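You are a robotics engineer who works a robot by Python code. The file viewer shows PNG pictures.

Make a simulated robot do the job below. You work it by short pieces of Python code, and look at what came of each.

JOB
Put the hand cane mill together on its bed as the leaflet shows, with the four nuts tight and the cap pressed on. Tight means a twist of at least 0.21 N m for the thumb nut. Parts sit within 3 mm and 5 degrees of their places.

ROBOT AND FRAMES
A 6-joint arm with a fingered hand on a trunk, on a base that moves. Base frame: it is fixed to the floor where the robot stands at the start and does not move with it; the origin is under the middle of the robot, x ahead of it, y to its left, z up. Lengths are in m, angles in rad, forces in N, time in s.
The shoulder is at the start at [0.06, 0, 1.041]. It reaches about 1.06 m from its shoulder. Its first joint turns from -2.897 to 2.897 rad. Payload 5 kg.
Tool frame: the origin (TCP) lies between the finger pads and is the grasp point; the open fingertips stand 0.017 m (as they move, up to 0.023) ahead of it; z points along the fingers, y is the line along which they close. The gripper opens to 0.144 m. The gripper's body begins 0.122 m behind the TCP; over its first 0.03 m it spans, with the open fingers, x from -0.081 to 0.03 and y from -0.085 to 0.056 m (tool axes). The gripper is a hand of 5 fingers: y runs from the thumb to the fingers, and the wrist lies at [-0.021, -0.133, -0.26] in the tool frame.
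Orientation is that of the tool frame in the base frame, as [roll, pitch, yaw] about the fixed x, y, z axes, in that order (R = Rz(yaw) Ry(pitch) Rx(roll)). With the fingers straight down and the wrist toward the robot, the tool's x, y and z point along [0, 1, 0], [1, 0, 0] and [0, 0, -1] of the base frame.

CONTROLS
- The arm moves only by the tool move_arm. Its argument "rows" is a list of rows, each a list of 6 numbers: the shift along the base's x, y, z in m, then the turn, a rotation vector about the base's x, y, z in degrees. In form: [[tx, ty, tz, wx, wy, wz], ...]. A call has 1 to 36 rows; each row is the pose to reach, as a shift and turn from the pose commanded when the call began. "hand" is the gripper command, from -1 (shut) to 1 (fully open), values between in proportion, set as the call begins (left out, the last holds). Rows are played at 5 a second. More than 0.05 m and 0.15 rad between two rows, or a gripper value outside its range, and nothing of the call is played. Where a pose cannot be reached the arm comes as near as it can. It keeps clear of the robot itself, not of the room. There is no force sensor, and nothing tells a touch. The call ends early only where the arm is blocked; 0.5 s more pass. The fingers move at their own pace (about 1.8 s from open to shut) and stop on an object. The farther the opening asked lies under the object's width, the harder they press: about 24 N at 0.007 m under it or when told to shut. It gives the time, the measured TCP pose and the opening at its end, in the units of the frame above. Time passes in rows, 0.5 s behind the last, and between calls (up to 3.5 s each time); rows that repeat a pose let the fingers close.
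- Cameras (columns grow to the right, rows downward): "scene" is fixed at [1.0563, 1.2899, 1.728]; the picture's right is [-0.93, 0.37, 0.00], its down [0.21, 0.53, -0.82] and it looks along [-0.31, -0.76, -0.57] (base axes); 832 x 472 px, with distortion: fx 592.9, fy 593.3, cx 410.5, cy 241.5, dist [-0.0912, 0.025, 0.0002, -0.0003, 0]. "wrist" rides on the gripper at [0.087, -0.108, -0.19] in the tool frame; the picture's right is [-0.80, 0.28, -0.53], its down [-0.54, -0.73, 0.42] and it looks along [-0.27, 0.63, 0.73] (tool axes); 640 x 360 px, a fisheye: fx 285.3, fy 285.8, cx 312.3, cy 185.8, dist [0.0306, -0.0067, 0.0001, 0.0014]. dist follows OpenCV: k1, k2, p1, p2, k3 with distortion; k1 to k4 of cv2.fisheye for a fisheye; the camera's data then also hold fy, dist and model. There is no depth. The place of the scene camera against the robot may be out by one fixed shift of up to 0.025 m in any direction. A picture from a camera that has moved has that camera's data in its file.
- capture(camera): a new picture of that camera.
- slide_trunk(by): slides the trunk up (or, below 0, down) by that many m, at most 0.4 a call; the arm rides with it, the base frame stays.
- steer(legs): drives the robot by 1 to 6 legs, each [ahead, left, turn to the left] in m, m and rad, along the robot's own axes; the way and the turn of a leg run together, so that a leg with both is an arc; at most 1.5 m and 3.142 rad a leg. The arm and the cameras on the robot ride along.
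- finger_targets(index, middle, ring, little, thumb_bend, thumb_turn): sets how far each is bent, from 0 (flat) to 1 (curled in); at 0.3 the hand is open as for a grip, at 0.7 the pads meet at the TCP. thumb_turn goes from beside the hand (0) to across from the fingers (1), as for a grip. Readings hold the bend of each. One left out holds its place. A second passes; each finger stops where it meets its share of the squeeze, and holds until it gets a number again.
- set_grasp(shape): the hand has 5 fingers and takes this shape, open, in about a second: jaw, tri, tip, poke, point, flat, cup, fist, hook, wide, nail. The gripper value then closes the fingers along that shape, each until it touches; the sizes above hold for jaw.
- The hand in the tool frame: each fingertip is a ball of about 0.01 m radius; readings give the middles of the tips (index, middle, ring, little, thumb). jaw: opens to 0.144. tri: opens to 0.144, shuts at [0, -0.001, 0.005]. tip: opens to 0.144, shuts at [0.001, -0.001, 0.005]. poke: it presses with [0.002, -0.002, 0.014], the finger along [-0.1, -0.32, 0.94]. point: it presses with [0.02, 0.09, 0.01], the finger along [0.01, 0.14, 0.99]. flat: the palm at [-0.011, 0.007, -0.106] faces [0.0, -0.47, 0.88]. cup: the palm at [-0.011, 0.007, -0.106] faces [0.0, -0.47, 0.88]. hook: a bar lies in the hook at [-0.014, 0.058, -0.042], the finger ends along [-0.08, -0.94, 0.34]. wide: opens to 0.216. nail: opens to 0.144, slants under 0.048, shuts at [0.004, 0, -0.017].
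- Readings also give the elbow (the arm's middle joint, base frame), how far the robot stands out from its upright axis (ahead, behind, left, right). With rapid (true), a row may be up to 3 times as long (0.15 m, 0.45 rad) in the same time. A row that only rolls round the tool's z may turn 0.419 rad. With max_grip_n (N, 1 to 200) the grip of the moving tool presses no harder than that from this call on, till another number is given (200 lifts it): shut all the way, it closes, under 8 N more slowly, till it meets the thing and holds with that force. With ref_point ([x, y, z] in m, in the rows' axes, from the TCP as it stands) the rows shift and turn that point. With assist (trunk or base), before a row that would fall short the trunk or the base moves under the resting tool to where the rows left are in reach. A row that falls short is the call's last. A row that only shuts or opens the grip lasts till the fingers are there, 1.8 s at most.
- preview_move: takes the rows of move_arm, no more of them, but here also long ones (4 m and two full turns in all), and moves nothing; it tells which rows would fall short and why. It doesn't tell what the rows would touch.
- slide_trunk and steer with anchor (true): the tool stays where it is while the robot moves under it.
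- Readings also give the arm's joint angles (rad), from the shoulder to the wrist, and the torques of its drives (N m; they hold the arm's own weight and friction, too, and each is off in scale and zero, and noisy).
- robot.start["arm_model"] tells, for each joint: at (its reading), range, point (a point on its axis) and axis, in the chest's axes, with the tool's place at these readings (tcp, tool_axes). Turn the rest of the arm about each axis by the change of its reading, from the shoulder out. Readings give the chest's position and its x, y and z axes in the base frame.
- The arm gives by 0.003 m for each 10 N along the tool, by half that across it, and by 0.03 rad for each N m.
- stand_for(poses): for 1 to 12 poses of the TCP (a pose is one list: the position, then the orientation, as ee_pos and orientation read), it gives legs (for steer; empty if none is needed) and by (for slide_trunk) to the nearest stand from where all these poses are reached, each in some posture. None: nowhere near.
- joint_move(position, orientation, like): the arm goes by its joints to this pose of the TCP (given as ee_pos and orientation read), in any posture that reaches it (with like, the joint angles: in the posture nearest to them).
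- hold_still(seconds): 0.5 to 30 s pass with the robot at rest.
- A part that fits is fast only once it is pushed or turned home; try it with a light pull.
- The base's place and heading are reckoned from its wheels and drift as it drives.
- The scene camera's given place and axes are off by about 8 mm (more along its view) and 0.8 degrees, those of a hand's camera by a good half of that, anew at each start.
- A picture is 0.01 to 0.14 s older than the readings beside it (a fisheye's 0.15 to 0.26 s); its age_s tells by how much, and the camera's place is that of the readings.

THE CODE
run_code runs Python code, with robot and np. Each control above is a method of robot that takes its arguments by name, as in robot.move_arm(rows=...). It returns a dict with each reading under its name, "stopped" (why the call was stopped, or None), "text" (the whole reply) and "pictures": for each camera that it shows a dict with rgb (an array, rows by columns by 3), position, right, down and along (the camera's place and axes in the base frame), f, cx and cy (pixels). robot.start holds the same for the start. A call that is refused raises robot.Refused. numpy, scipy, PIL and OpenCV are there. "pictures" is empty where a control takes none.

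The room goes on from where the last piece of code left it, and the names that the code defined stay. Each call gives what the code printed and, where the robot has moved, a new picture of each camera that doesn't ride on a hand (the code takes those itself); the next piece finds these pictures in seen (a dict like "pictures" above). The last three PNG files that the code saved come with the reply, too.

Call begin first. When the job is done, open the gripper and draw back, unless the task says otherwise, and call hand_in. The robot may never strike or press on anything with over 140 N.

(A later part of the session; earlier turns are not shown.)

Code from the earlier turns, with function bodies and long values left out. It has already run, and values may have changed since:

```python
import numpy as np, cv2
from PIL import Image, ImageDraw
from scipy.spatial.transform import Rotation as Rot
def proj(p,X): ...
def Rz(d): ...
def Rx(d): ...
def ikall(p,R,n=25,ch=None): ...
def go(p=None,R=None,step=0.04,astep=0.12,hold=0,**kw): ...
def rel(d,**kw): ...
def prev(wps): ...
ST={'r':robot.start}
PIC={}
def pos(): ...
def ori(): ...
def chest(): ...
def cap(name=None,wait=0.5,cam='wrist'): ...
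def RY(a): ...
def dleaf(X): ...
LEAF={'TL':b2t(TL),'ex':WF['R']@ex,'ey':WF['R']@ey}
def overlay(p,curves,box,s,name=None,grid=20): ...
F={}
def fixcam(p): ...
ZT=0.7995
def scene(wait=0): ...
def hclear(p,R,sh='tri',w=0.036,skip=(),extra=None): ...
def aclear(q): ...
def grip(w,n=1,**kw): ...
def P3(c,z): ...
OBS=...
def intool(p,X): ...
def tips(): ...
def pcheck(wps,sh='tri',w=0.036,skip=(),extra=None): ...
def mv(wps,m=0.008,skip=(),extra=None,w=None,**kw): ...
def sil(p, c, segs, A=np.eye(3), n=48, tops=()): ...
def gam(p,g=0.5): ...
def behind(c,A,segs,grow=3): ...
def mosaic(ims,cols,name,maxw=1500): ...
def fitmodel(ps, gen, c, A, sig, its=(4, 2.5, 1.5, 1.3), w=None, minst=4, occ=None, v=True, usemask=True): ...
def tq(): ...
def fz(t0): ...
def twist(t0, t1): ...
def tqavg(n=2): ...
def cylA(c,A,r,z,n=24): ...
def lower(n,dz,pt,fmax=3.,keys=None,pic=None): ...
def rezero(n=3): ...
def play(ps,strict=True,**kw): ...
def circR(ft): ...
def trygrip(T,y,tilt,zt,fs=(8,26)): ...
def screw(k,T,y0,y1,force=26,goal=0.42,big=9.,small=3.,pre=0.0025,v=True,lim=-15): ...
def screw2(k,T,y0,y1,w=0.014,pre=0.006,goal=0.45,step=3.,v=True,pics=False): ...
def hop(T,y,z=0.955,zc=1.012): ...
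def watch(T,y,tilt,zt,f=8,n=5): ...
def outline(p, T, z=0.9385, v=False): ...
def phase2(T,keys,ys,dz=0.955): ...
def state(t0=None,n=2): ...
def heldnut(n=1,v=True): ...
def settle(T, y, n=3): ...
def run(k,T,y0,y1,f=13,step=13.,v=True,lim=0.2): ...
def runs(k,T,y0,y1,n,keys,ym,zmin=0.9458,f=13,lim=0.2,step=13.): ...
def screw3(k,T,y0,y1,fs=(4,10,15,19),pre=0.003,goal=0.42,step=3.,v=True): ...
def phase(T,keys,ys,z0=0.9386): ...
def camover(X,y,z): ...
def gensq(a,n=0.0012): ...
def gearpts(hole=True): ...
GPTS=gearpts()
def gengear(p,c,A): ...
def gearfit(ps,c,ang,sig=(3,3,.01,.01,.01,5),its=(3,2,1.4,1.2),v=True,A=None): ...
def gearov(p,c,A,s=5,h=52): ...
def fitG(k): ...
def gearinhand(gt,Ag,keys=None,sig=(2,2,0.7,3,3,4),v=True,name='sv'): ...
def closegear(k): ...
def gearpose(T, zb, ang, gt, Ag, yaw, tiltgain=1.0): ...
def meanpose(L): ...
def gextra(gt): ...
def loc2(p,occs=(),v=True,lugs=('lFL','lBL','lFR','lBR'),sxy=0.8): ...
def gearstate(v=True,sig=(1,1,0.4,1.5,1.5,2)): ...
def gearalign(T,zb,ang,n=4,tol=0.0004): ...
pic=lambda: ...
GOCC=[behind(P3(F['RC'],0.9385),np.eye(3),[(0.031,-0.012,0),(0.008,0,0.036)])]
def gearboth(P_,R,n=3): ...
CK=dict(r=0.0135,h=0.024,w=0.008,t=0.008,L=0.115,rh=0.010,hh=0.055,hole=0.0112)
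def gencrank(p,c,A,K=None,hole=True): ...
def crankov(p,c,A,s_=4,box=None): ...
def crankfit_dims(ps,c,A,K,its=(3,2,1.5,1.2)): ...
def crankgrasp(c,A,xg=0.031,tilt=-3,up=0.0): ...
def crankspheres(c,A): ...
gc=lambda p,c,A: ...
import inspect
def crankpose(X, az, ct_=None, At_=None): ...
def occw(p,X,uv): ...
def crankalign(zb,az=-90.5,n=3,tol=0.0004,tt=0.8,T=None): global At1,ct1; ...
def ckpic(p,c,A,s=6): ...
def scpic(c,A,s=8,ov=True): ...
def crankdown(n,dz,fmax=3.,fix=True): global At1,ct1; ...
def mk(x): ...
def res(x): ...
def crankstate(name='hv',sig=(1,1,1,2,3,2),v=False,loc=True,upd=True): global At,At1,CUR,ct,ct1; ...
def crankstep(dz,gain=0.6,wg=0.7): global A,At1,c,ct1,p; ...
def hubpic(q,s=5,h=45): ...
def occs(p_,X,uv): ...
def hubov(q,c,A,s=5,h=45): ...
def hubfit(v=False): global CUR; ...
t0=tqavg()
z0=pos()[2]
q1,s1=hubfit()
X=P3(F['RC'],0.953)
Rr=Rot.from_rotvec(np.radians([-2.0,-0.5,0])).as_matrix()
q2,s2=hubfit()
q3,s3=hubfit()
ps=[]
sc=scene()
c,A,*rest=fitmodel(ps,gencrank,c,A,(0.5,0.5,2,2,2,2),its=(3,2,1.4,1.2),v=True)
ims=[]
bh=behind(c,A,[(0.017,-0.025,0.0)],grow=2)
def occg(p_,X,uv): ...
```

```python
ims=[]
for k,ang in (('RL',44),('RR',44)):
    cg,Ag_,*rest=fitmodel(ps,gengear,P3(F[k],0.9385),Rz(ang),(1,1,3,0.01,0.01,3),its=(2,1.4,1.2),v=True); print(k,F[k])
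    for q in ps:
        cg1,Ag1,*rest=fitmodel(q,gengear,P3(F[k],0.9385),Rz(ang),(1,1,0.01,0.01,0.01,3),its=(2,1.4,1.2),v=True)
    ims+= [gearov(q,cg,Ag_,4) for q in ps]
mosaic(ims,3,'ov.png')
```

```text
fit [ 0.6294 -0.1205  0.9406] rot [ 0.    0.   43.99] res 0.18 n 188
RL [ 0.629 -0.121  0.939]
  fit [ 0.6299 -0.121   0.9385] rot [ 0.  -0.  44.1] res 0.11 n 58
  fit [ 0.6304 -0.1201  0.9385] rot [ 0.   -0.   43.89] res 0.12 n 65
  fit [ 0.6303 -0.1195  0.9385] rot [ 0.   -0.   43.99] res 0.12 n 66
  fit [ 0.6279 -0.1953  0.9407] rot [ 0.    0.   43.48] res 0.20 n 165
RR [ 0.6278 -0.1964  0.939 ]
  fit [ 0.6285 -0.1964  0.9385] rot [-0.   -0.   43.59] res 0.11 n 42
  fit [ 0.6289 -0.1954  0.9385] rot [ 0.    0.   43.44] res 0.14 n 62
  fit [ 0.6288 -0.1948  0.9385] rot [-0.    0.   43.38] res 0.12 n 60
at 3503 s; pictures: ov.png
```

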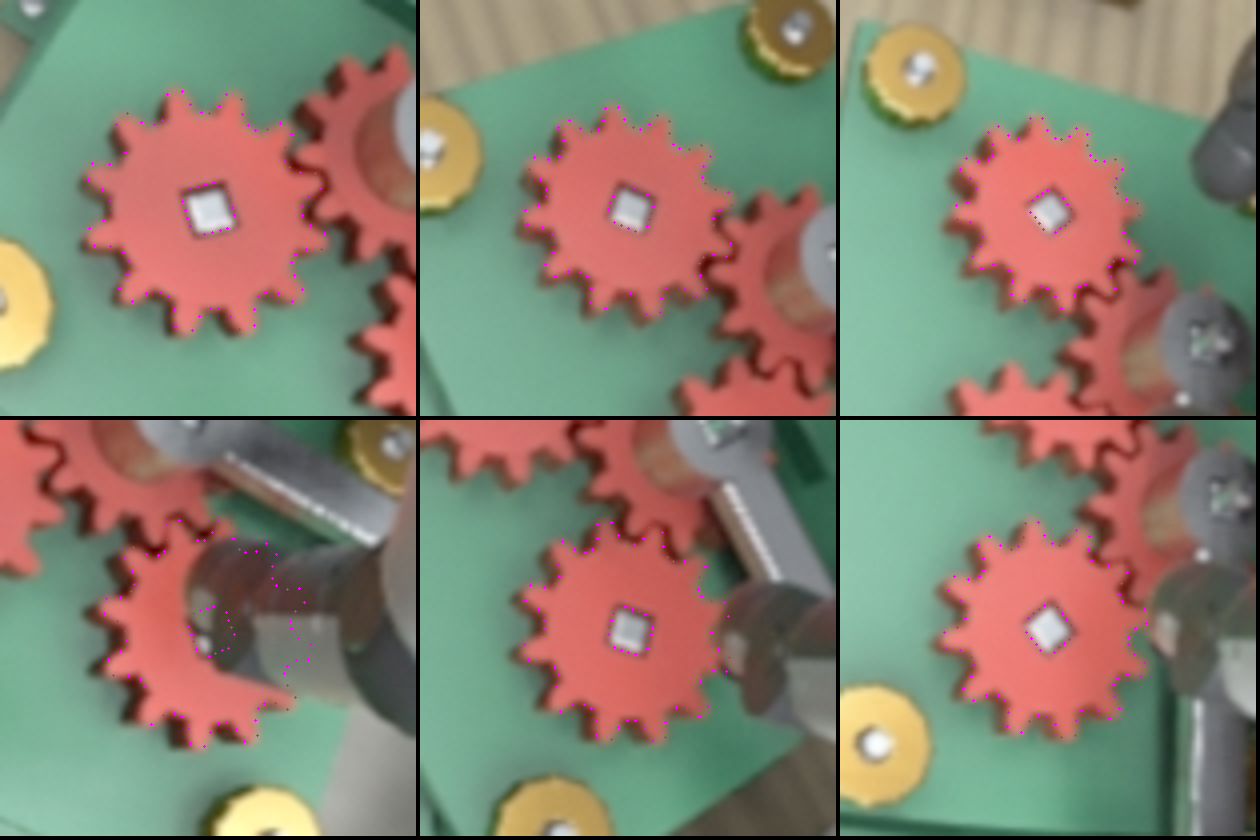

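```python
F['CK']=(c.copy(),A.copy())
OBS['handle']=('c',c+A@[CK['L'],0,0],0.0125,0.95,1.026)
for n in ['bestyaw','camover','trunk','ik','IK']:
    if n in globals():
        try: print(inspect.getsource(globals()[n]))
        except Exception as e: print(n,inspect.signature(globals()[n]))
for y in range(-90,100,15):
    print(y,hclear(P3(F['cap'],0.818),RY(y),'tri',0.036,('cap','table'),None),hclear(P3(F['cap'],0.818),RY(y),'nail',0.036,('cap','table'),None) if False else '')
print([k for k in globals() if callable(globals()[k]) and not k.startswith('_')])
```

```text
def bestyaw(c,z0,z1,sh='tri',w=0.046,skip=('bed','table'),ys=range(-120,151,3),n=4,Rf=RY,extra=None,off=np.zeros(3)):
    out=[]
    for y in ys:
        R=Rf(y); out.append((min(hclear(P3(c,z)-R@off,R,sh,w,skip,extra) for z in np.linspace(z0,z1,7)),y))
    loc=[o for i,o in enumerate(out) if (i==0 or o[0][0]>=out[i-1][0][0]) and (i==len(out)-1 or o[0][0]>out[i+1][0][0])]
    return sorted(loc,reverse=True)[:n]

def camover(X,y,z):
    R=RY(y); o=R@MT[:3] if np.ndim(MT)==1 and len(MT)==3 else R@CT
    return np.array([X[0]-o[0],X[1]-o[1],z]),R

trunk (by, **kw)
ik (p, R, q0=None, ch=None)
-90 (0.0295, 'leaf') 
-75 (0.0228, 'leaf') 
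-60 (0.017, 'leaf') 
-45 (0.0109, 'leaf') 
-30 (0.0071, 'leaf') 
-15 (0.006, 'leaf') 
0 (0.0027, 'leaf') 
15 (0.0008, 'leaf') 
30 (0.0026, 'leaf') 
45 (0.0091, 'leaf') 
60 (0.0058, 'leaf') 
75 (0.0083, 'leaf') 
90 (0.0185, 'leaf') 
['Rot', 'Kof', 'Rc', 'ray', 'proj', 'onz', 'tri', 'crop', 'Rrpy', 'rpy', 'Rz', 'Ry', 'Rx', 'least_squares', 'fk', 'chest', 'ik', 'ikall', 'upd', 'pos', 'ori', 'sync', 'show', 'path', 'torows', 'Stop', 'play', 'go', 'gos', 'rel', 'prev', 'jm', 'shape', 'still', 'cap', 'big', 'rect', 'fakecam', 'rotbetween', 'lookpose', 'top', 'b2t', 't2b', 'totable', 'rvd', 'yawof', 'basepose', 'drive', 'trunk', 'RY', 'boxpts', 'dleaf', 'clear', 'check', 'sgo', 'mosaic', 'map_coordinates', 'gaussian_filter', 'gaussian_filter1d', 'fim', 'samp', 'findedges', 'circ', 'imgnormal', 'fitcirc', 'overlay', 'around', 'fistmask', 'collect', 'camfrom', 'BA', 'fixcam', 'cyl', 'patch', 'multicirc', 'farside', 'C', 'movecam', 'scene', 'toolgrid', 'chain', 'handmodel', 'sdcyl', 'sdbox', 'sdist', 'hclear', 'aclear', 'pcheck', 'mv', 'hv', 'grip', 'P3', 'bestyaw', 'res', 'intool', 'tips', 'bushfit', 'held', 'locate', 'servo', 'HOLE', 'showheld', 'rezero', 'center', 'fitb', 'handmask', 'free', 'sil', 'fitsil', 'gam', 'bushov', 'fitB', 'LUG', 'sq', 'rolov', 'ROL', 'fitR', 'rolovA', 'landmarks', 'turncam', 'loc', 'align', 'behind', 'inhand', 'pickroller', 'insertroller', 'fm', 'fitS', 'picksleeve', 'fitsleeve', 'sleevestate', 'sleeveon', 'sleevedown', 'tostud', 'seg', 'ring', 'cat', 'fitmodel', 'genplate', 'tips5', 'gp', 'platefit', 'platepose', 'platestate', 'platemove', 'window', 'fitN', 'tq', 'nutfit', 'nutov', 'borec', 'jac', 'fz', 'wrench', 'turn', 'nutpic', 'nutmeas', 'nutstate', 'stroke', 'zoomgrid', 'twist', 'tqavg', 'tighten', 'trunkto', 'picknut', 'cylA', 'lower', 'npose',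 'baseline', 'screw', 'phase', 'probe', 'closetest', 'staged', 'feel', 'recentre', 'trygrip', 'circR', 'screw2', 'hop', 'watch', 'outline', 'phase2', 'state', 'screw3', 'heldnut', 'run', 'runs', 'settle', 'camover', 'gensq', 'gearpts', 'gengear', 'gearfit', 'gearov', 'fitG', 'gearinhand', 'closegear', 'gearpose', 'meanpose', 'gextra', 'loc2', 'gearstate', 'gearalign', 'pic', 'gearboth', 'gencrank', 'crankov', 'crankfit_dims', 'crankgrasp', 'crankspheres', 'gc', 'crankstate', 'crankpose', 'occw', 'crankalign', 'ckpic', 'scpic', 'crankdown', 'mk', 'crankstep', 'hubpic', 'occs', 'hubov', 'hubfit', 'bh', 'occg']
at 3503 s; pictures: none, as the robot has not moved
```

```python
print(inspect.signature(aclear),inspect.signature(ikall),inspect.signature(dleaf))
import dis
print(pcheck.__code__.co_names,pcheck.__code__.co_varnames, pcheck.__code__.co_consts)
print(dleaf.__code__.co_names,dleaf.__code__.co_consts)
print(chest(), ST['r']['joint angles'], [j['range'] for j in robot.start['arm_model']['joints']] if 'joints' in robot.start['arm_model'] else robot.start['arm_model'])
print(ST['r']['trunk travel left (down, up)'],ST['r']['stands out'],ST['r']['robot x, y, heading'])
print(list(PIC.keys()))
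```

```text
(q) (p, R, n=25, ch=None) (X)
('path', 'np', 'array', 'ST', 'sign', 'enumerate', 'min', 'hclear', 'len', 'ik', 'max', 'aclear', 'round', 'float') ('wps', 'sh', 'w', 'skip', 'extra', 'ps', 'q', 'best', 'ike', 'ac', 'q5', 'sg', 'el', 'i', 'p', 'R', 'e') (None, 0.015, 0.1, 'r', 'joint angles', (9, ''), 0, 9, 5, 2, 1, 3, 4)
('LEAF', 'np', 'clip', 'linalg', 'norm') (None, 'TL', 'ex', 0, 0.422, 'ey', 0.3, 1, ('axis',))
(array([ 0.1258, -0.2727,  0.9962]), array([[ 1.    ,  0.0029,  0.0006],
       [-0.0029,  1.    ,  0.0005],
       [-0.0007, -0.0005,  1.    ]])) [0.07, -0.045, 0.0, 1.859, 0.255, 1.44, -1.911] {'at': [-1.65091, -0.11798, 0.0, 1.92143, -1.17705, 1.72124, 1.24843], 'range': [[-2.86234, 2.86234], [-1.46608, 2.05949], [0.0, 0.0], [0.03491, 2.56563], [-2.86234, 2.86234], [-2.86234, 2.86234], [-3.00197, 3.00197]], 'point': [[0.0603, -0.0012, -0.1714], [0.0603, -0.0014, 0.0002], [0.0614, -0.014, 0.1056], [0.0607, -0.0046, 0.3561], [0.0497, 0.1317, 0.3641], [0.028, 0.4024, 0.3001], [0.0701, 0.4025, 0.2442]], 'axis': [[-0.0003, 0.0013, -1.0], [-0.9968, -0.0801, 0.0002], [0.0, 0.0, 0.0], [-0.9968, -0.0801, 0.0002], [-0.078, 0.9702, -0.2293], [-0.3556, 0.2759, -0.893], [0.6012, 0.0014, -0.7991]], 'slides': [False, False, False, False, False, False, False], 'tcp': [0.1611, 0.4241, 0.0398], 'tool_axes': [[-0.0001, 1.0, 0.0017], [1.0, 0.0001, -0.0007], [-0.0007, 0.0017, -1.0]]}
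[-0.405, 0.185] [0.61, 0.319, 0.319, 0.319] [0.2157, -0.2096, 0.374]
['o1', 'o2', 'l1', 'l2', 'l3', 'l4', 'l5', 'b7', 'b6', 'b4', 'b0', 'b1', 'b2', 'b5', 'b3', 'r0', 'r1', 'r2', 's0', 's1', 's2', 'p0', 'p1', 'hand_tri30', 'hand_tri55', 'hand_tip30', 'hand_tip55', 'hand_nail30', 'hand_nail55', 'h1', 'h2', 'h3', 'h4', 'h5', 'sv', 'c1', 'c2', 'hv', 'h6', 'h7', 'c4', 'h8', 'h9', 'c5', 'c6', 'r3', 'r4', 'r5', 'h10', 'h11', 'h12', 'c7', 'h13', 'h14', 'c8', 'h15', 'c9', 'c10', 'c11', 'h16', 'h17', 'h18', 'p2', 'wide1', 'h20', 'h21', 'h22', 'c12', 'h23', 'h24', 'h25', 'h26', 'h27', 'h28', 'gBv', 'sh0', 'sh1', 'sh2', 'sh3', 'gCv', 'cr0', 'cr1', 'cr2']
at 3503 s; pictures: none, as the robot has not moved
```

```python
print(LEAF, LEAF['TL']+LEAF['ey']*0.3)
ch0=chest()
def qtest(P_,R_,ch):
    q0=np.array([0.2,0.0,0,2.3,-0.3,0.5,0.3])
    sols=ikall(P_,R_,ch=ch)
    return sols
for back in (0,0.1):
  for z in (0.85,0.92,0.99):
    ch=(np.array([ch0[0][0]-back,ch0[0][1],z]),ch0[1])
    for y in (-90,-60,-30,0,45,90):
        s=qtest(P3(F['cap'],0.818),RY(y),ch)
        print(back,z,y,[np.round(x,2).tolist() for x in s][:2] if len(s) and np.ndim(s[0])==1 else s)
```

```text
{'TL': array([ 0.686, -0.315,  1.063]), 'ex': array([ 0.0212, -0.9998, -0.0023]), 'ey': array([-0.4927, -0.0112, -0.8701])} [ 0.5382 -0.3184  0.802 ]
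0 0.85 -90 [[-0.29, -0.42, 0.0, 2.35, -1.15, 1.73, 1.49]]
0 0.85 -60 [[-0.25, -0.65, 0.0, 2.51, -1.08, 1.4, 1.13], [-0.25, -0.65, 0.0, 2.51, 2.86, -1.4, -1.22]]
0 0.85 -30 []
0 0.85 0 []
0 0.85 45 [[0.63, -0.47, 0.0, 2.4, 0.29, 1.42, -2.07], [0.63, -0.47, 0.0, 2.4, -2.04, -1.42, 1.88]]
0 0.85 90 [[0.52, -0.17, 0.0, 2.15, -0.04, 1.85, -2.81], [0.52, -0.17, 0.0, 2.15, -2.01, -1.85, 1.51]]
0 0.92 -90 [[-0.29, -0.33, 0.0, 2.47, -1.09, 1.52, 1.7]]
0 0.92 -60 []
0 0.92 -30 []
0 0.92 0 []
0 0.92 45 [[0.63, -0.39, 0.0, 2.51, 0.42, 1.23, -2.16], [0.63, -0.39, 0.0, 2.51, -2.04, -1.23, 1.66]]
0 0.92 90 [[0.52, -0.09, 0.0, 2.25, 0.07, 1.64, -2.81], [0.52, -0.09, 0.0, 2.25, -2.09, -1.64, 1.31]]
0 0.99 -90 [[-0.29, -0.18, 0.0, 2.55, -1.07, 1.3, 1.93], [-0.29, -0.18, 0.0, 2.55, 2.8, -1.3, -0.48]]
0 0.99 -60 []
0 0.99 -30 []
0 0.99 0 []
0 0.99 45 []
0 0.99 90 [[0.52, 0.04, 0.0, 2.32, 0.18, 1.43, -2.84], [0.52, 0.04, 0.0, 2.32, -2.14, -1.43, 1.12]]
0.1 0.85 -90 [[-0.22, -0.12, 0.0, 2.1, -1.14, 1.64, 1.5]]
0.1 0.85 -60 [[-0.17, -0.32, 0.0, 2.28, -1.05, 1.24, 1.2], [-0.17, -0.32, 0.0, 2.28, 2.77, -1.24, -1.26]]
0.1 0.85 -30 [[0.01, -0.47, 0.0, 2.39, -0.69, 0.81, 0.59], [0.0, -0.47, 0.0, 2.39, 2.86, -0.81, -2.11]]
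0.1 0.85 0 [[0.26, -0.46, 0.0, 2.39, 0.1, 0.7, -0.63], [0.26, -0.46, 0.0, 2.39, -2.68, -0.7, 2.88]]
0.1 0.85 45 [[0.46, -0.21, 0.0, 2.18, 0.37, 1.24, -1.92], [0.46, -0.21, 0.0, 2.18, -2.08, -1.24, 1.91]]
0.1 0.85 90 [[0.41, 0.07, 0.0, 1.89, 0.03, 1.79, -2.69], [0.41, 0.07, 0.0, 1.89, -2.0, -1.79, 1.57]]
0.1 0.92 -90 [[-0.22, -0.04, 0.0, 2.2, -1.09, 1.45, 1.69]]
0.1 0.92 -60 [[-0.17, -0.23, 0.0, 2.39, -1.09, 1.06, 1.42], [-0.17, -0.23, 0.0, 2.39, 2.63, -1.06, -1.15]]
0.1 0.92 -30 [[0.01, -0.38, 0.0, 2.51, -0.8, 0.6, 0.84], [0.01, -0.38, 0.0, 2.51, 2.65, -0.6, -1.99]]
0.1 0.92 0 [[0.26, -0.37, 0.0, 2.51, 0.28, 0.47, -0.71], [0.26, -0.37, 0.0, 2.51, -2.62, -0.47, 2.67]]
0.1 0.92 45 [[0.46, -0.12, 0.0, 2.29, 0.51, 1.08, -2.02], [0.46, -0.12, 0.0, 2.29, -2.05, -1.08, 1.7]]
0.1 0.92 90 [[0.41, 0.15, 0.0, 1.98, 0.12, 1.61, -2.7], [0.41, 0.15, 0.0, 1.98, -2.06, -1.61, 1.4]]
0.1 0.99 -90 [[-0.22, 0.08, 0.0, 2.27, -1.08, 1.27, 1.88], [-0.22, 0.08, 0.0, 2.27, 2.76, -1.27, -0.55]]
0.1 0.99 -60 [[-0.17, -0.09, 0.0, 2.47, -1.19, 0.9, 1.69], [-0.17, -0.09, 0.0, 2.47, 2.43, -0.9, -0.98]]
0.1 0.99 -30 []
0.1 0.99 0 []
0.1 0.99 45 [[0.46, 0.01, 0.0, 2.36, 0.69, 0.92, -2.18], [0.46, 0.01, 0.0, 2.36, -1.97, -0.92, 1.45]]
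0.1 0.99 90 [[0.41, 0.25, 0.0, 2.04, 0.22, 1.43, -2.73], [0.41, 0.25, 0.0, 2.04, -2.1, -1.43, 1.23]]
at 3503 s; pictures: none, as the robot has not moved
```

```python
grip(0.038,n=1)
W=[(P3((0.56,-0.19),1.05),RY(80)),(P3((0.49,-0.27),1.0),RY(85)),(P3((0.48,-0.32),0.90),RY(85))]
print(pcheck(W,'tri',0.038)); print(prev(W+[(P3(F['cap'],0.8175),RY(85))]))
print(pcheck(W+[(P3(F['cap'],0.8175),RY(85))],'tri',0.038,('cap','table')))
```

```text
((0.0423, 'RCs'), 0.0, 0.13, 1.47, 2.29, array([ 0.53, -0.14,  0.  ,  2.29,  0.11,  1.61, -2.74]))
every row is in reach
fingertips at the last pose, as now bent (base frame): [[0.551, -0.097, 0.812], [0.574, -0.09, 0.813], [0.608, -0.121, 0.897], [0.625, -0.118, 0.906], [0.58, -0.15, 0.814]]
((0.0153, 'leaf'), 0.0, 0.085, 1.37, 2.35, array([ 0.54,  0.03,  0.  ,  2.35,  0.24,  1.37, -2.79]))
at 3504 s; pictures: scene
```

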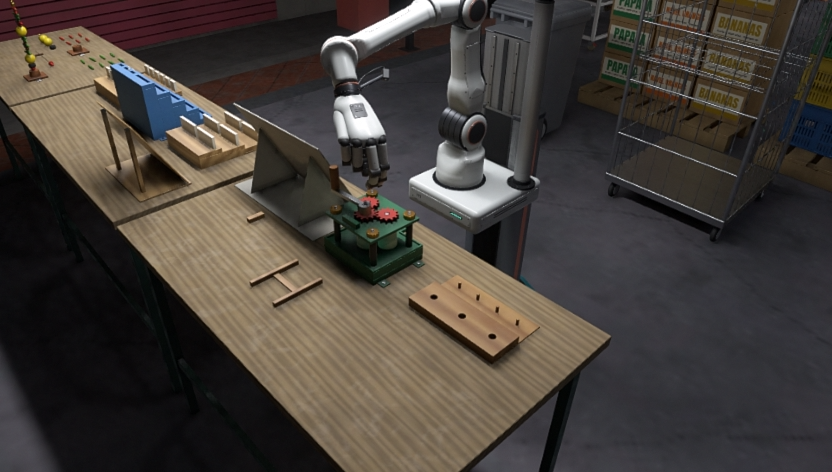

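```python
mv(W[:2],m=0.01,w=0.038,step=0.025)
cps=[fixcam(cap('cp0'))]
for X_,y_ in [((0.48,-0.32,0.90),85),((0.465,-0.30,0.86),85),((0.475,-0.37,0.86),85)]:
    mv([(np.array(X_),RY(y_))],m=0.01,w=0.038,step=0.02); cps.append(fixcam(cap('cp%d'%len(cps))))
def cappic(q,X,s=8,h=26,cur=()):
    uv=proj(q,X); return overlay(gam(q,.6),list(cur),(int(uv[0]-h),int(uv[1]-h),int(uv[0]+h),int(uv[1]+h)),s,grid=0)
mosaic([cappic(q,P3(F['cap'],0.807)) for q in cps],2,'ov.png')
Image.fromarray(cps[2]['rgb']).resize((1280,720),Image.BICUBIC).save('w.png')
```

```text
at 3513 s; pictures: scene, ov.png, w.png
```

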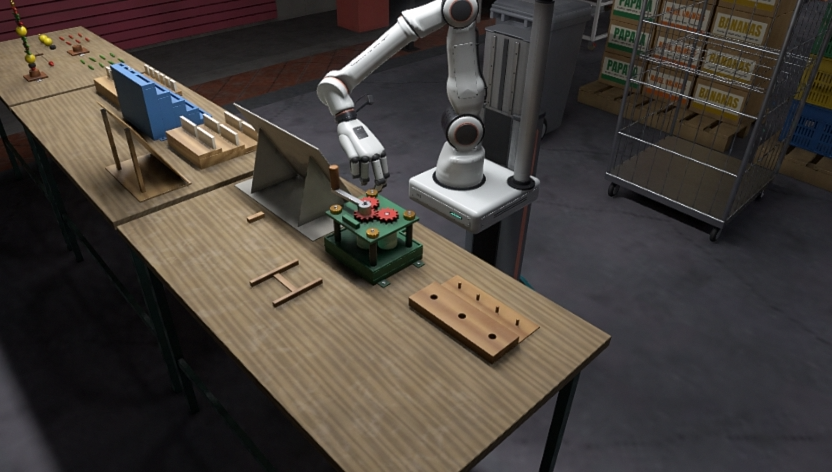

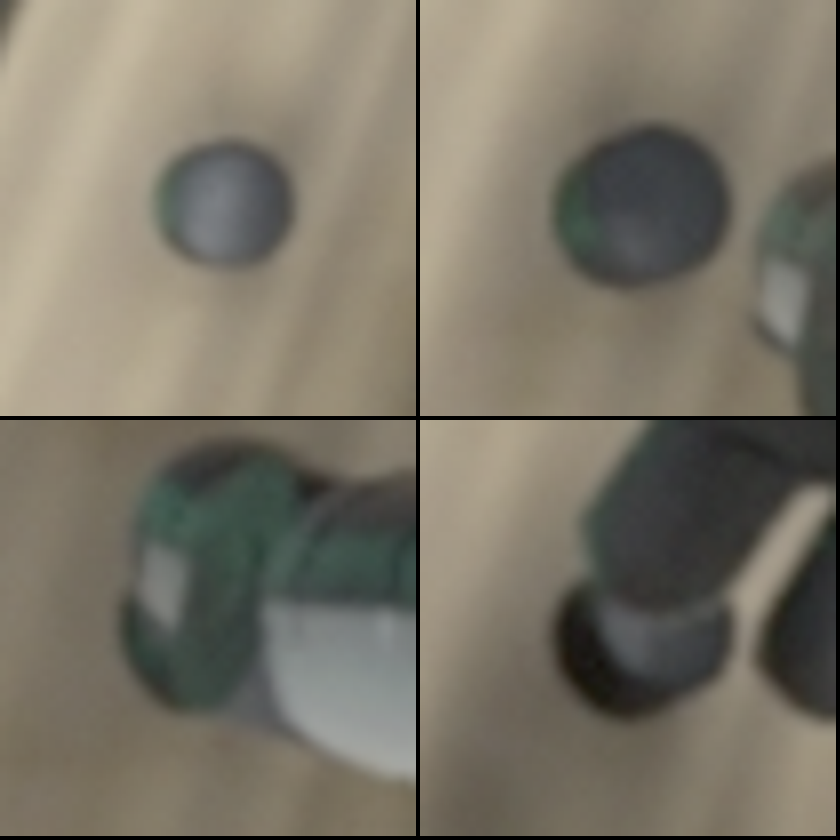

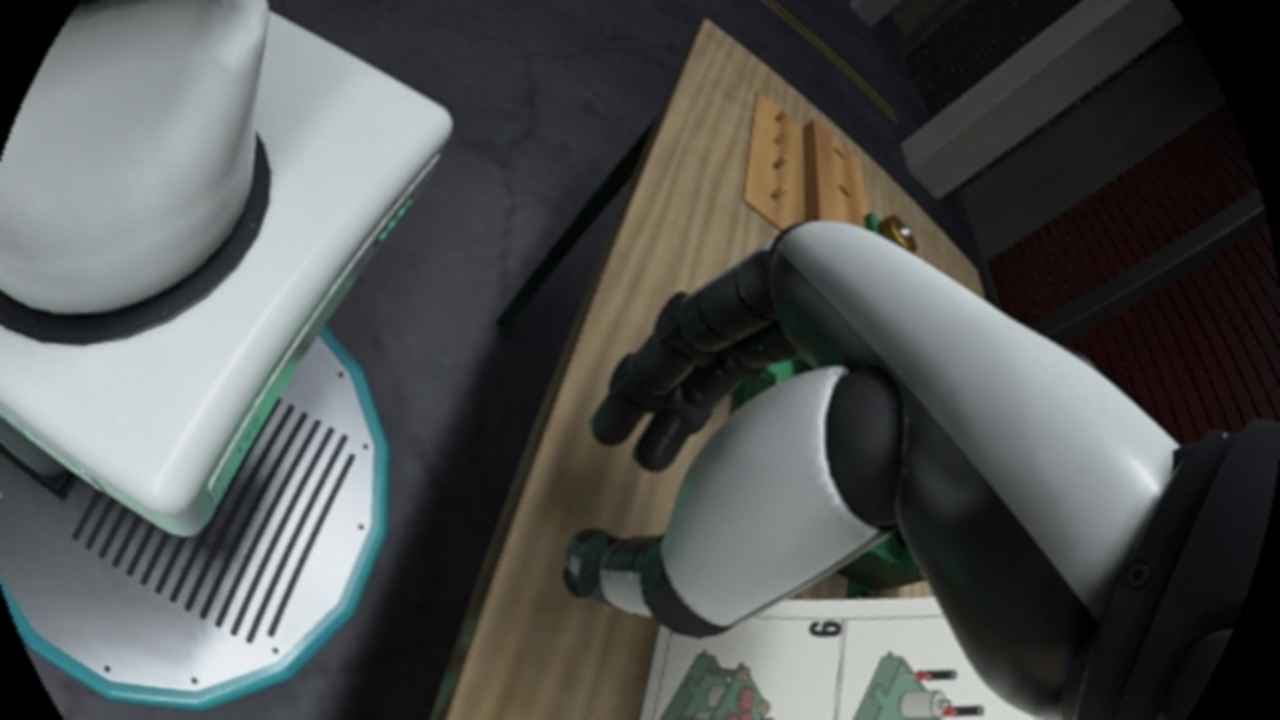

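```python
for X_,y_ in [((0.485,-0.405,0.85),85),((0.4856,-0.327,0.85),85)]:
    mv([(np.array(X_),RY(y_))],m=0.006,w=0.038,step=0.015); cps.append(fixcam(cap('cp%d'%len(cps))))
use=[cps[i] for i in (0,1,4,5)]
out=[]
for r_ in (0.0105,0.011,0.0115,0.012,0.0125,0.013):
  for h_ in (0.010,0.012,0.014,0.016):
    gen=lambda p,c,A:sil(p,c,[(r_,0,h_)],A,n=40)
    import io,contextlib
    b=io.StringIO()
    with contextlib.redirect_stdout(b): cc,Ac,*rest=fitmodel(use,gen,P3(F['cap'],ZT),np.eye(3),(3,3,0.01,0.01,0.01,0.01),its=(3,2,1.4),v=True,usemask=False)
    print(r_,h_,b.getvalue().strip())
mosaic([cappic(q,P3(F['cap'],0.807)) for q in use],2,'ov.png')
```

```text
0.0105 0.01 fit [ 0.4867 -0.3232  0.7995] rot [-0.  0.  0.] res 0.38 n 123
0.0105 0.012 fit [ 0.4869 -0.323   0.7995] rot [-0.  0.  0.] res 0.32 n 143
0.0105 0.014 fit [ 0.4866 -0.3233  0.7995] rot [-0.  0.  0.] res 0.28 n 144
0.0105 0.016 fit [ 0.4864 -0.3236  0.7995] rot [ 0. -0.  0.] res 0.29 n 147
0.011 0.01 fit [ 0.4874 -0.3226  0.7995] rot [ 0. -0. -0.] res 0.34 n 135
0.011 0.012 fit [ 0.487  -0.323   0.7995] rot [-0. -0. -0.] res 0.25 n 146
0.011 0.014 fit [ 0.4868 -0.3233  0.7995] rot [ 0. -0.  0.] res 0.29 n 145
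0.011 0.016 fit [ 0.4868 -0.3233  0.7995] rot [ 0. -0.  0.] res 0.37 n 138
0.0115 0.01 fit [ 0.4876 -0.3227  0.7995] rot [ 0. -0. -0.] res 0.26 n 142
0.0115 0.012 fit [ 0.4873 -0.3231  0.7995] rot [ 0. -0. -0.] res 0.41 n 150
0.0115 0.014 fit [ 0.4876 -0.3231  0.7995] rot [ 0. -0.  0.] res 0.38 n 131
0.0115 0.016 fit [ 0.4877 -0.3229  0.7995] rot [0. 0. 0.] res 0.39 n 123
0.012 0.01 fit [ 0.488  -0.3231  0.7995] rot [-0. -0.  0.] res 0.46 n 129
0.012 0.012 fit [ 0.488  -0.3235  0.7995] rot [ 0. -0.  0.] res 0.54 n 128
0.012 0.014 fit [ 0.4883 -0.3233  0.7995] rot [ 0.  0. -0.] res 0.42 n 109
0.012 0.016 fit [ 0.4885 -0.3229  0.7995] rot [0. 0. 0.] res 0.43 n 107
0.0125 0.01 fit [ 0.4885 -0.3237  0.7995] rot [-0.  0.  0.] res 0.34 n 112
0.0125 0.012 fit [ 0.4883 -0.3241  0.7995] rot [-0. -0.  0.] res 0.39 n 106
0.0125 0.014 fit [ 0.4885 -0.324   0.7995] rot [ 0. -0. -0.] res 0.31 n 98
0.0125 0.016 fit [ 0.4886 -0.3238  0.7995] rot [ 0. -0. -0.] res 0.31 n 102
0.013 0.01 fit [ 0.4888 -0.3243  0.7995] rot [-0. -0.  0.] res 0.35 n 100
0.013 0.012 fit [ 0.4883 -0.3251  0.7995] rot [-0. -0.  0.] res 0.43 n 94
0.013 0.014 fit [ 0.488  -0.3256  0.7995] rot [-0. -0.  0.] res 0.43 n 93
0.013 0.016 fit [ 0.4873 -0.3267  0.7995] rot [-0. -0. -0.] res 0.59 n 101
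at 3517 s; pictures: scene, ov.png
```

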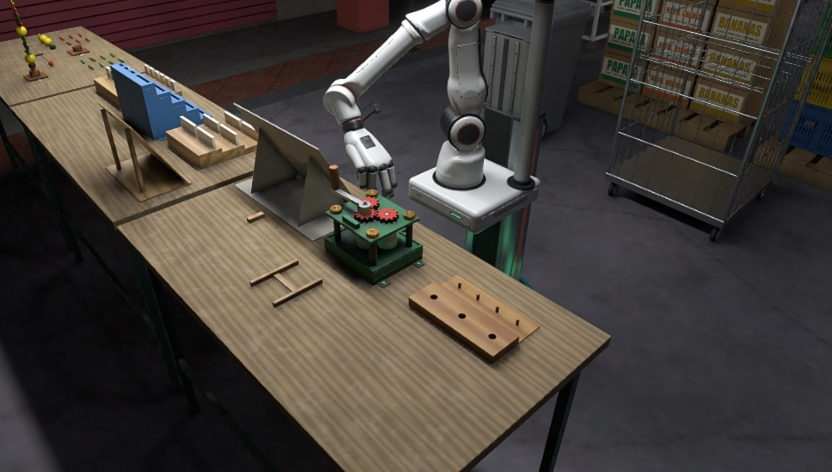

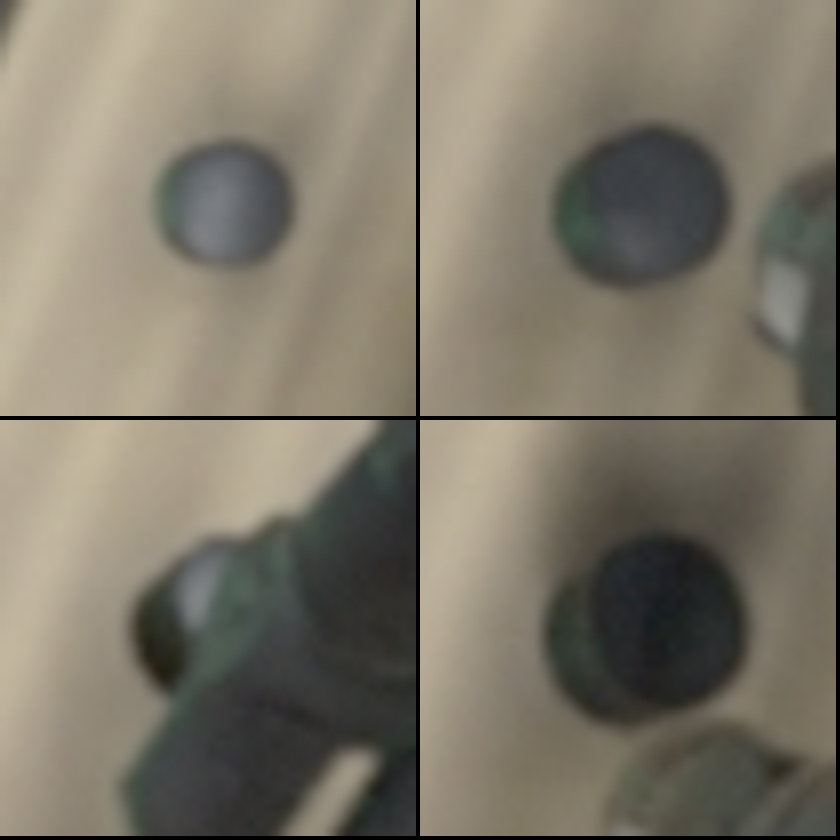

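```python
use=[cps[i] for i in (0,1,5)]
for r_ in (0.0105,0.011,0.0115):
  for h_ in (0.011,0.012,0.013,0.014):
    gen=lambda p,c,A:sil(p,c,[(r_,0,h_)],A,n=40)
    b=io.StringIO()
    with contextlib.redirect_stdout(b): cc,Ac,*rest=fitmodel(use,gen,P3((0.487,-0.323),ZT),np.eye(3),(3,3,0.01,0.01,0.01,0.01),its=(2,1.4),v=True,usemask=False)
    print(r_,h_,b.getvalue().strip())
CAP=[(0.011,0,0.012)]
gencap=lambda p,c,A:sil(p,c,CAP,A,n=40)
cc,Ac,*rest=fitmodel(use,gencap,P3((0.487,-0.323),ZT),np.eye(3),(3,3,0.01,0.01,0.01,0.01),its=(2,1.4),v=True,usemask=False)
def cappic(q,X,s=8,h=26,cur=(),g=.6):
    uv=proj(q,X); return overlay(gam(q,g),list(cur),(int(uv[0]-h),int(uv[1]-h),int(uv[0]+h),int(uv[1]+h)),s,grid=0)
mosaic([cappic(q,P3(cc,0.806),12,18,[cylA(cc,Ac,0.011,0,40),cylA(cc,Ac,0.011,0.012,40)],.45) for q in use]+[cappic(q,P3(cc,0.806),12,18,[],.35) for q in (cps[1],cps[3],cps[5])],3,'ov.png')
```

```text
0.0105 0.011 fit [ 0.4876 -0.3225  0.7995] rot [-0.  0. -0.] res 0.40 n 111
0.0105 0.012 fit [ 0.4871 -0.3229  0.7995] rot [-0.  0. -0.] res 0.35 n 118
0.0105 0.013 fit [ 0.4868 -0.3232  0.7995] rot [-0.  0.  0.] res 0.25 n 118
0.0105 0.014 fit [ 0.4866 -0.3234  0.7995] rot [-0.  0.  0.] res 0.27 n 118
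0.011 0.011 fit [ 0.4873 -0.3228  0.7995] rot [-0.  0.  0.] res 0.26 n 113
0.011 0.012 fit [ 0.487  -0.323   0.7995] rot [ 0. -0. -0.] res 0.26 n 119
0.011 0.013 fit [ 0.4868 -0.3232  0.7995] rot [ 0. -0. -0.] res 0.24 n 119
0.011 0.014 fit [ 0.4867 -0.3234  0.7995] rot [ 0. -0. -0.] res 0.28 n 119
0.0115 0.011 fit [ 0.4873 -0.323   0.7995] rot [ 0. -0. -0.] res 0.31 n 119
0.0115 0.012 fit [ 0.4872 -0.3232  0.7995] rot [ 0. -0.  0.] res 0.42 n 124
0.0115 0.013 fit [ 0.4872 -0.3233  0.7995] rot [ 0. -0.  0.] res 0.50 n 123
0.0115 0.014 fit [ 0.4874 -0.3233  0.7995] rot [ 0. -0.  0.] res 0.48 n 113
  fit [ 0.487  -0.323   0.7995] rot [ 0. -0. -0.] res 0.26 n 119
at 3517 s; pictures: ov.png
```

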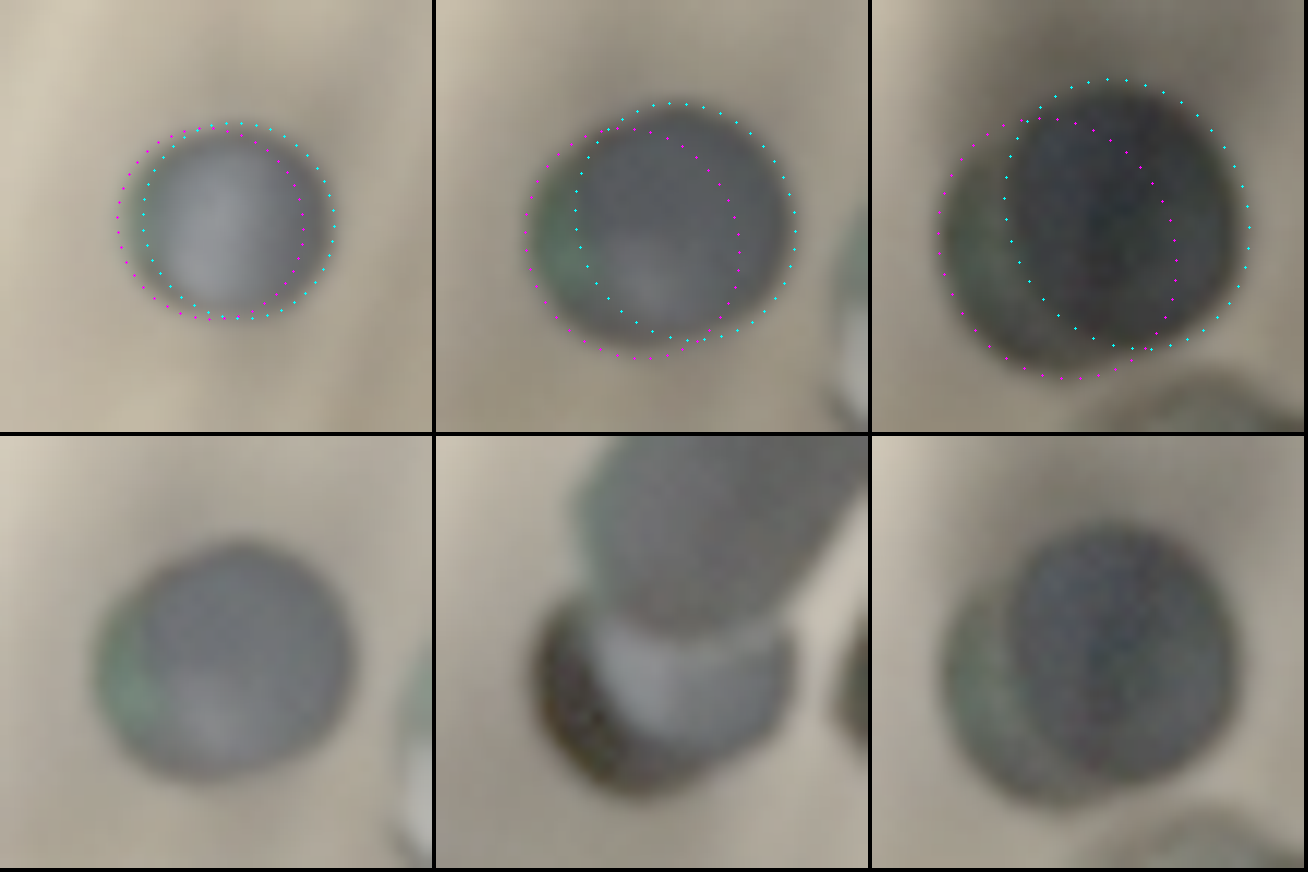

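```python
CAP=[(0.0108,0,0.0128)]
F['cap']=P3(cc,0.812); OBS['cap']=('c',F['cap'],0.011,0.8,0.8125)
grip(0.029,n=2); print(tips())
Rg=RY(85)@Rx(-2.5); OFFc=np.array([-0.0003,0.0015,0.005])
def capfit(q,c0,A0=np.eye(3),sig=(3,3,0.01,0.01,0.01,0.01),v=True,**kw):
    return fitmodel(q,gencap,c0,A0,sig,its=(3,2,1.4,1.2),v=v,**kw)[:2]
rezero()
go(P3(cc,ZT+0.030)-Rg@OFFc,Rg,step=0.01)
for i in range(2):
    q=fixcam(cap('hv')); c1,_=capfit(q,P3(cc,ZT),usemask=False); X=P3(c1,q['tp'][2])
    e=c1-(q['tp']+q['tR']@OFFc); print('off',(e*1e3).round(1))
    if np.hypot(*e[:2])<0.0005: break
    rel([e[0]*0.8,e[1]*0.8,0])
mosaic([cappic(q,P3(c1,0.806),8,45,[cylA(c1,Ac,0.0108,0,40),cylA(c1,Ac,0.0108,0.0128,40)],.5)],1,'ov.png')
```

```text
[[11.9, 24.3, 5.9], [-11.8, 24.2, 6.3], [0.0, -25.0, 4.1]]
rezero [-0.2  0.4 -0.5] [-0.07  0.03  0.17]
  fit [ 0.4866 -0.3228  0.7995] rot [-0. -0. -0.] res 0.10 n 29
off [ -0.1  -0.  -30.8]
at 3522 s; pictures: scene, ov.png
```

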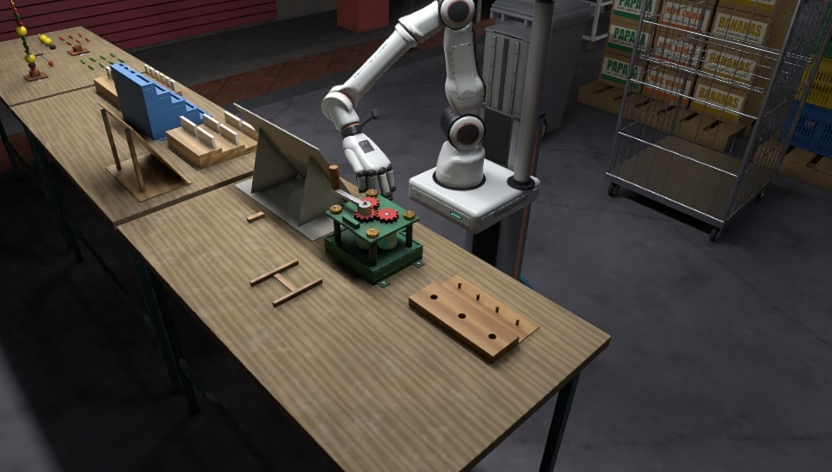

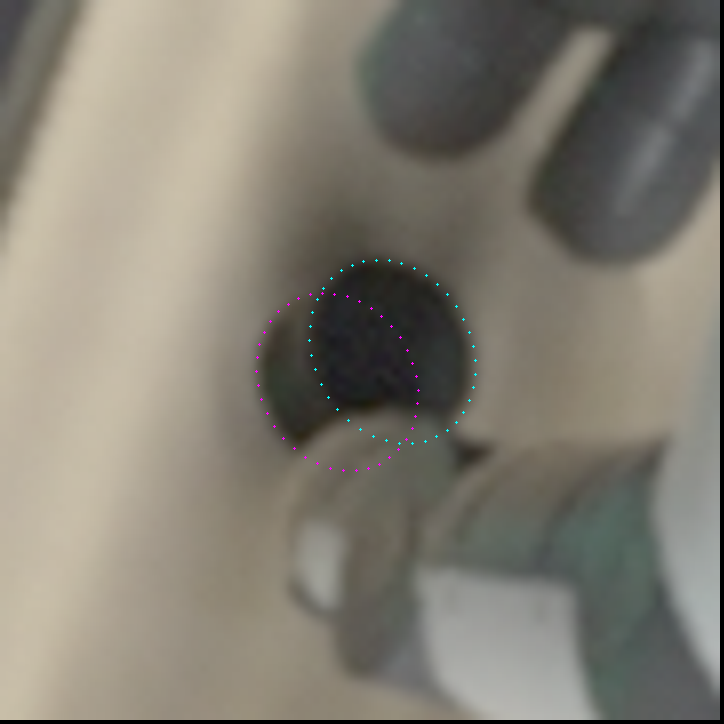

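```python
rel([0,0,-0.0135],step=0.004)
f,_=lower(9,0.0008,OFFc,fmax=1.5)
q=fixcam(cap('hv')); c1,_=capfit(q,P3(c1,ZT),usemask=False); print('off',((c1-(q['tp']+q['tR']@OFFc))*1e3).round(1))
mosaic([cappic(q,P3(c1,0.806),8,45,[cylA(c1,Ac,0.0108,0,40),cylA(c1,Ac,0.0108,0.0128,40)],.5)],1,'ov.png')
```

```text
pt [ 0.4872 -0.3229  0.8154] f -0.6 [[11.9, 24.3, 5.9], [-11.8, 24.2, 6.3], [-0.4, -26.6, 5.6]]
  pt [ 0.4874 -0.323   0.815 ] f 0.2 [[11.9, 24.3, 5.9], [-11.8, 24.2, 6.3], [-0.4, -26.6, 5.6]]
  pt [ 0.4867 -0.3219  0.8144] f 0.4 [[11.9, 24.3, 5.9], [-11.8, 24.2, 6.3], [-0.4, -26.6, 5.6]]
  pt [ 0.487  -0.3221  0.8141] f 2.7 [[11.9, 24.3, 5.9], [-11.8, 24.2, 6.3], [-0.4, -26.6, 5.6]]
   again 2.1
  fit [ 0.4866 -0.3228  0.7995] rot [ 0. -0.  0.] res 0.15 n 29
off [ -0.4  -0.  -14.1]
at 3527 s; pictures: scene, ov.png
```

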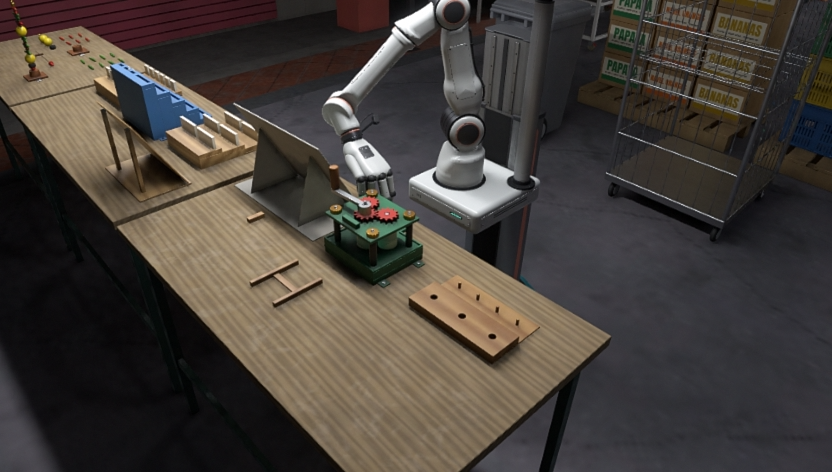

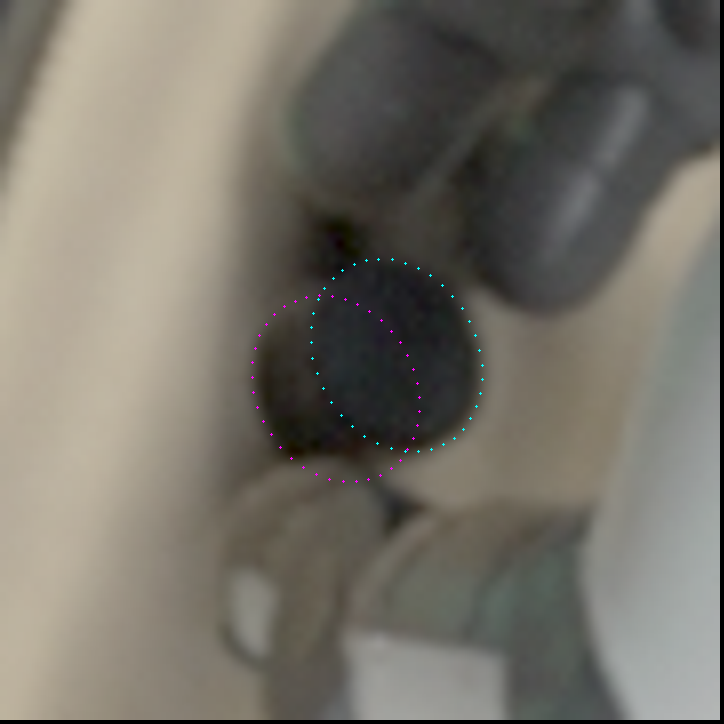

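```python
rel([-0.0002,0,0.0011]); t0=tqavg(); print(pos()+ori()@OFFc)
grip(0,n=5,max_grip_n=4); print(tips(),circR(tips()),fz(t0))
grip(0,n=2,max_grip_n=7); print(tips(),circR(tips()),fz(t0))
q=fixcam(cap('hv')); c2,A2=capfit(q,P3(c1,ZT),sig=(2,2,0.3,2,2,0.01),usemask=False); print('in tool',(intool(q,c2)*1e3).round(1))
ims=[cappic(q,P3(c1,0.806),7,40,[cylA(c2,A2,0.0108,0,40),cylA(c2,A2,0.0108,0.0128,40)],.45)]
ctc=intool(q,c2); Atc=q['tR'].T@A2
rel([0,0,0.008],step=0.002); print(tips(),circR(tips()))
q=fixcam(cap('hv')); c3=q['tp']+q['tR']@ctc; A3=q['tR']@Atc
ims.append(cappic(q,c3+[0,0,0.006],7,40,[cylA(c3,A3,0.0108,0,40),cylA(c3,A3,0.0108,0.0128,40)],.45))
mosaic(ims,2,'ov.png')
```

```text
[ 0.4875 -0.3229  0.8146]
[[12.2, 15.8, 6.1], [-12.2, 16.6, 5.0], [0.0, -19.3, 4.2]] (array([-0.5,  0.5]), 19.9) -0.2036611652372474
[[12.6, 15.4, 6.0], [-11.9, 15.8, 5.9], [-0.1, -18.1, 5.0]] (array([0.1, 1. ]), 19.1) 0.636814286231454
  fit [ 0.4877 -0.3233  0.7995] rot [-9.1  -0.32  0.  ] res 0.30 n 23
in tool [ 0.2  0.6 19.3]
[[12.8, 15.9, 5.3], [-11.9, 15.8, 5.9], [-0.1, -18.1, 5.0]] (array([0.5, 1.1]), 19.2)
at 3533 s; pictures: scene, ov.png
```

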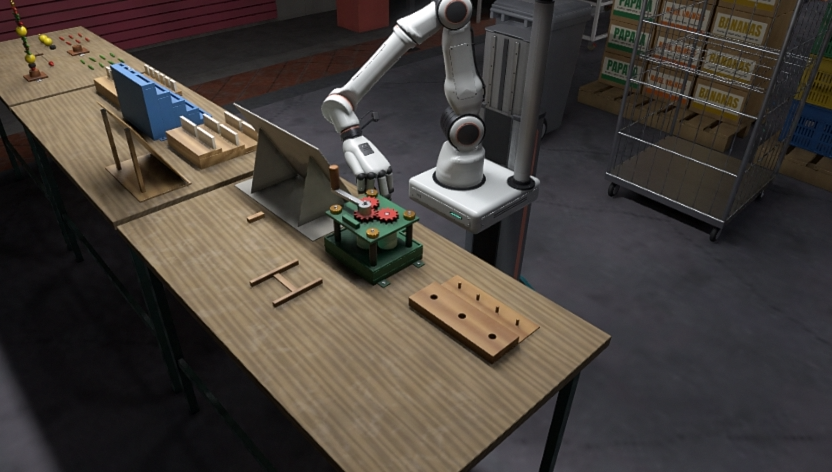

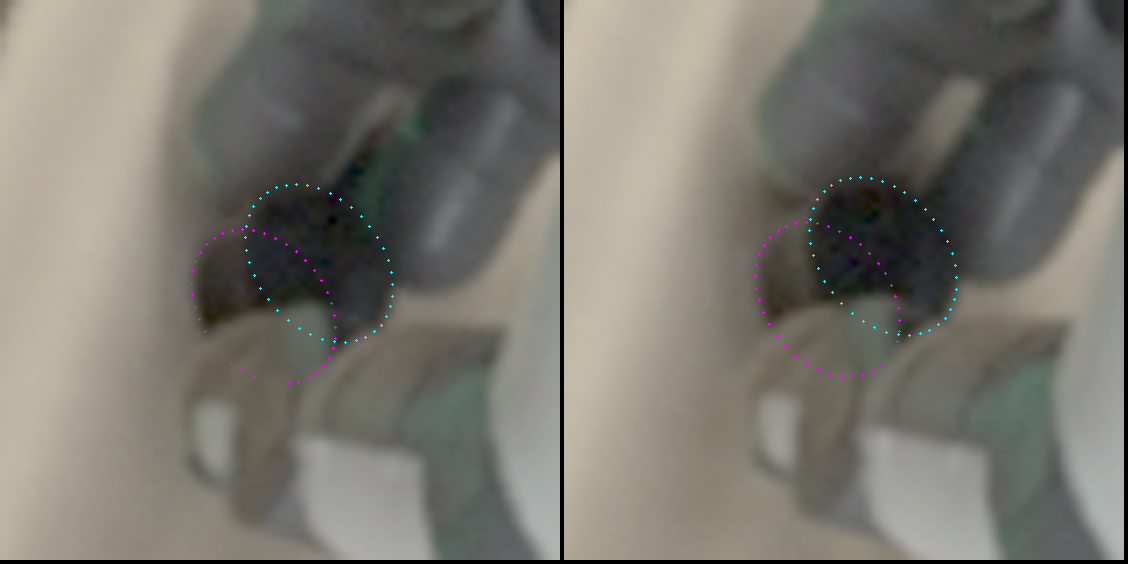

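```python
OBS.pop('cap',None)
ctl=Rg.T@(P3(c1,ZT)-(P3(c1,0.8146)-Rg@OFFc)); Atl=Rg.T.copy()
print(ctl*1e3)
mv([(P3((0.48,-0.32),0.90),Rg)],m=0.003,skip=('table',),w=0.022,step=0.008)
q=fixcam(cap('hv')); print(tips())
def capov(q,ct_,At_,s=10,h=26,g=.45):
    c3=q['tp']+q['tR']@ct_; A3=q['tR']@At_
    return cappic(q,q['tp']+q['tR']@np.array([0,0,0.011]),s,h,[cylA(c3,A3,0.0108,0,40),cylA(c3,A3,0.0108,0.0128,40)],g)
mosaic([cappic(q,q['tp']+q['tR']@np.array([0,0,0.011]),10,26,[],.4),capov(q,ctl,Atl),capov(q,ctc,Atc)],3,'ov.png',maxw=1600)
```

```text
[-0.3     0.8413 20.0856]
[[12.2, 15.7, 6.1], [-13.0, 15.0, 6.0], [-0.1, -18.1, 5.0]]
at 3536 s; pictures: scene, ov.png
```

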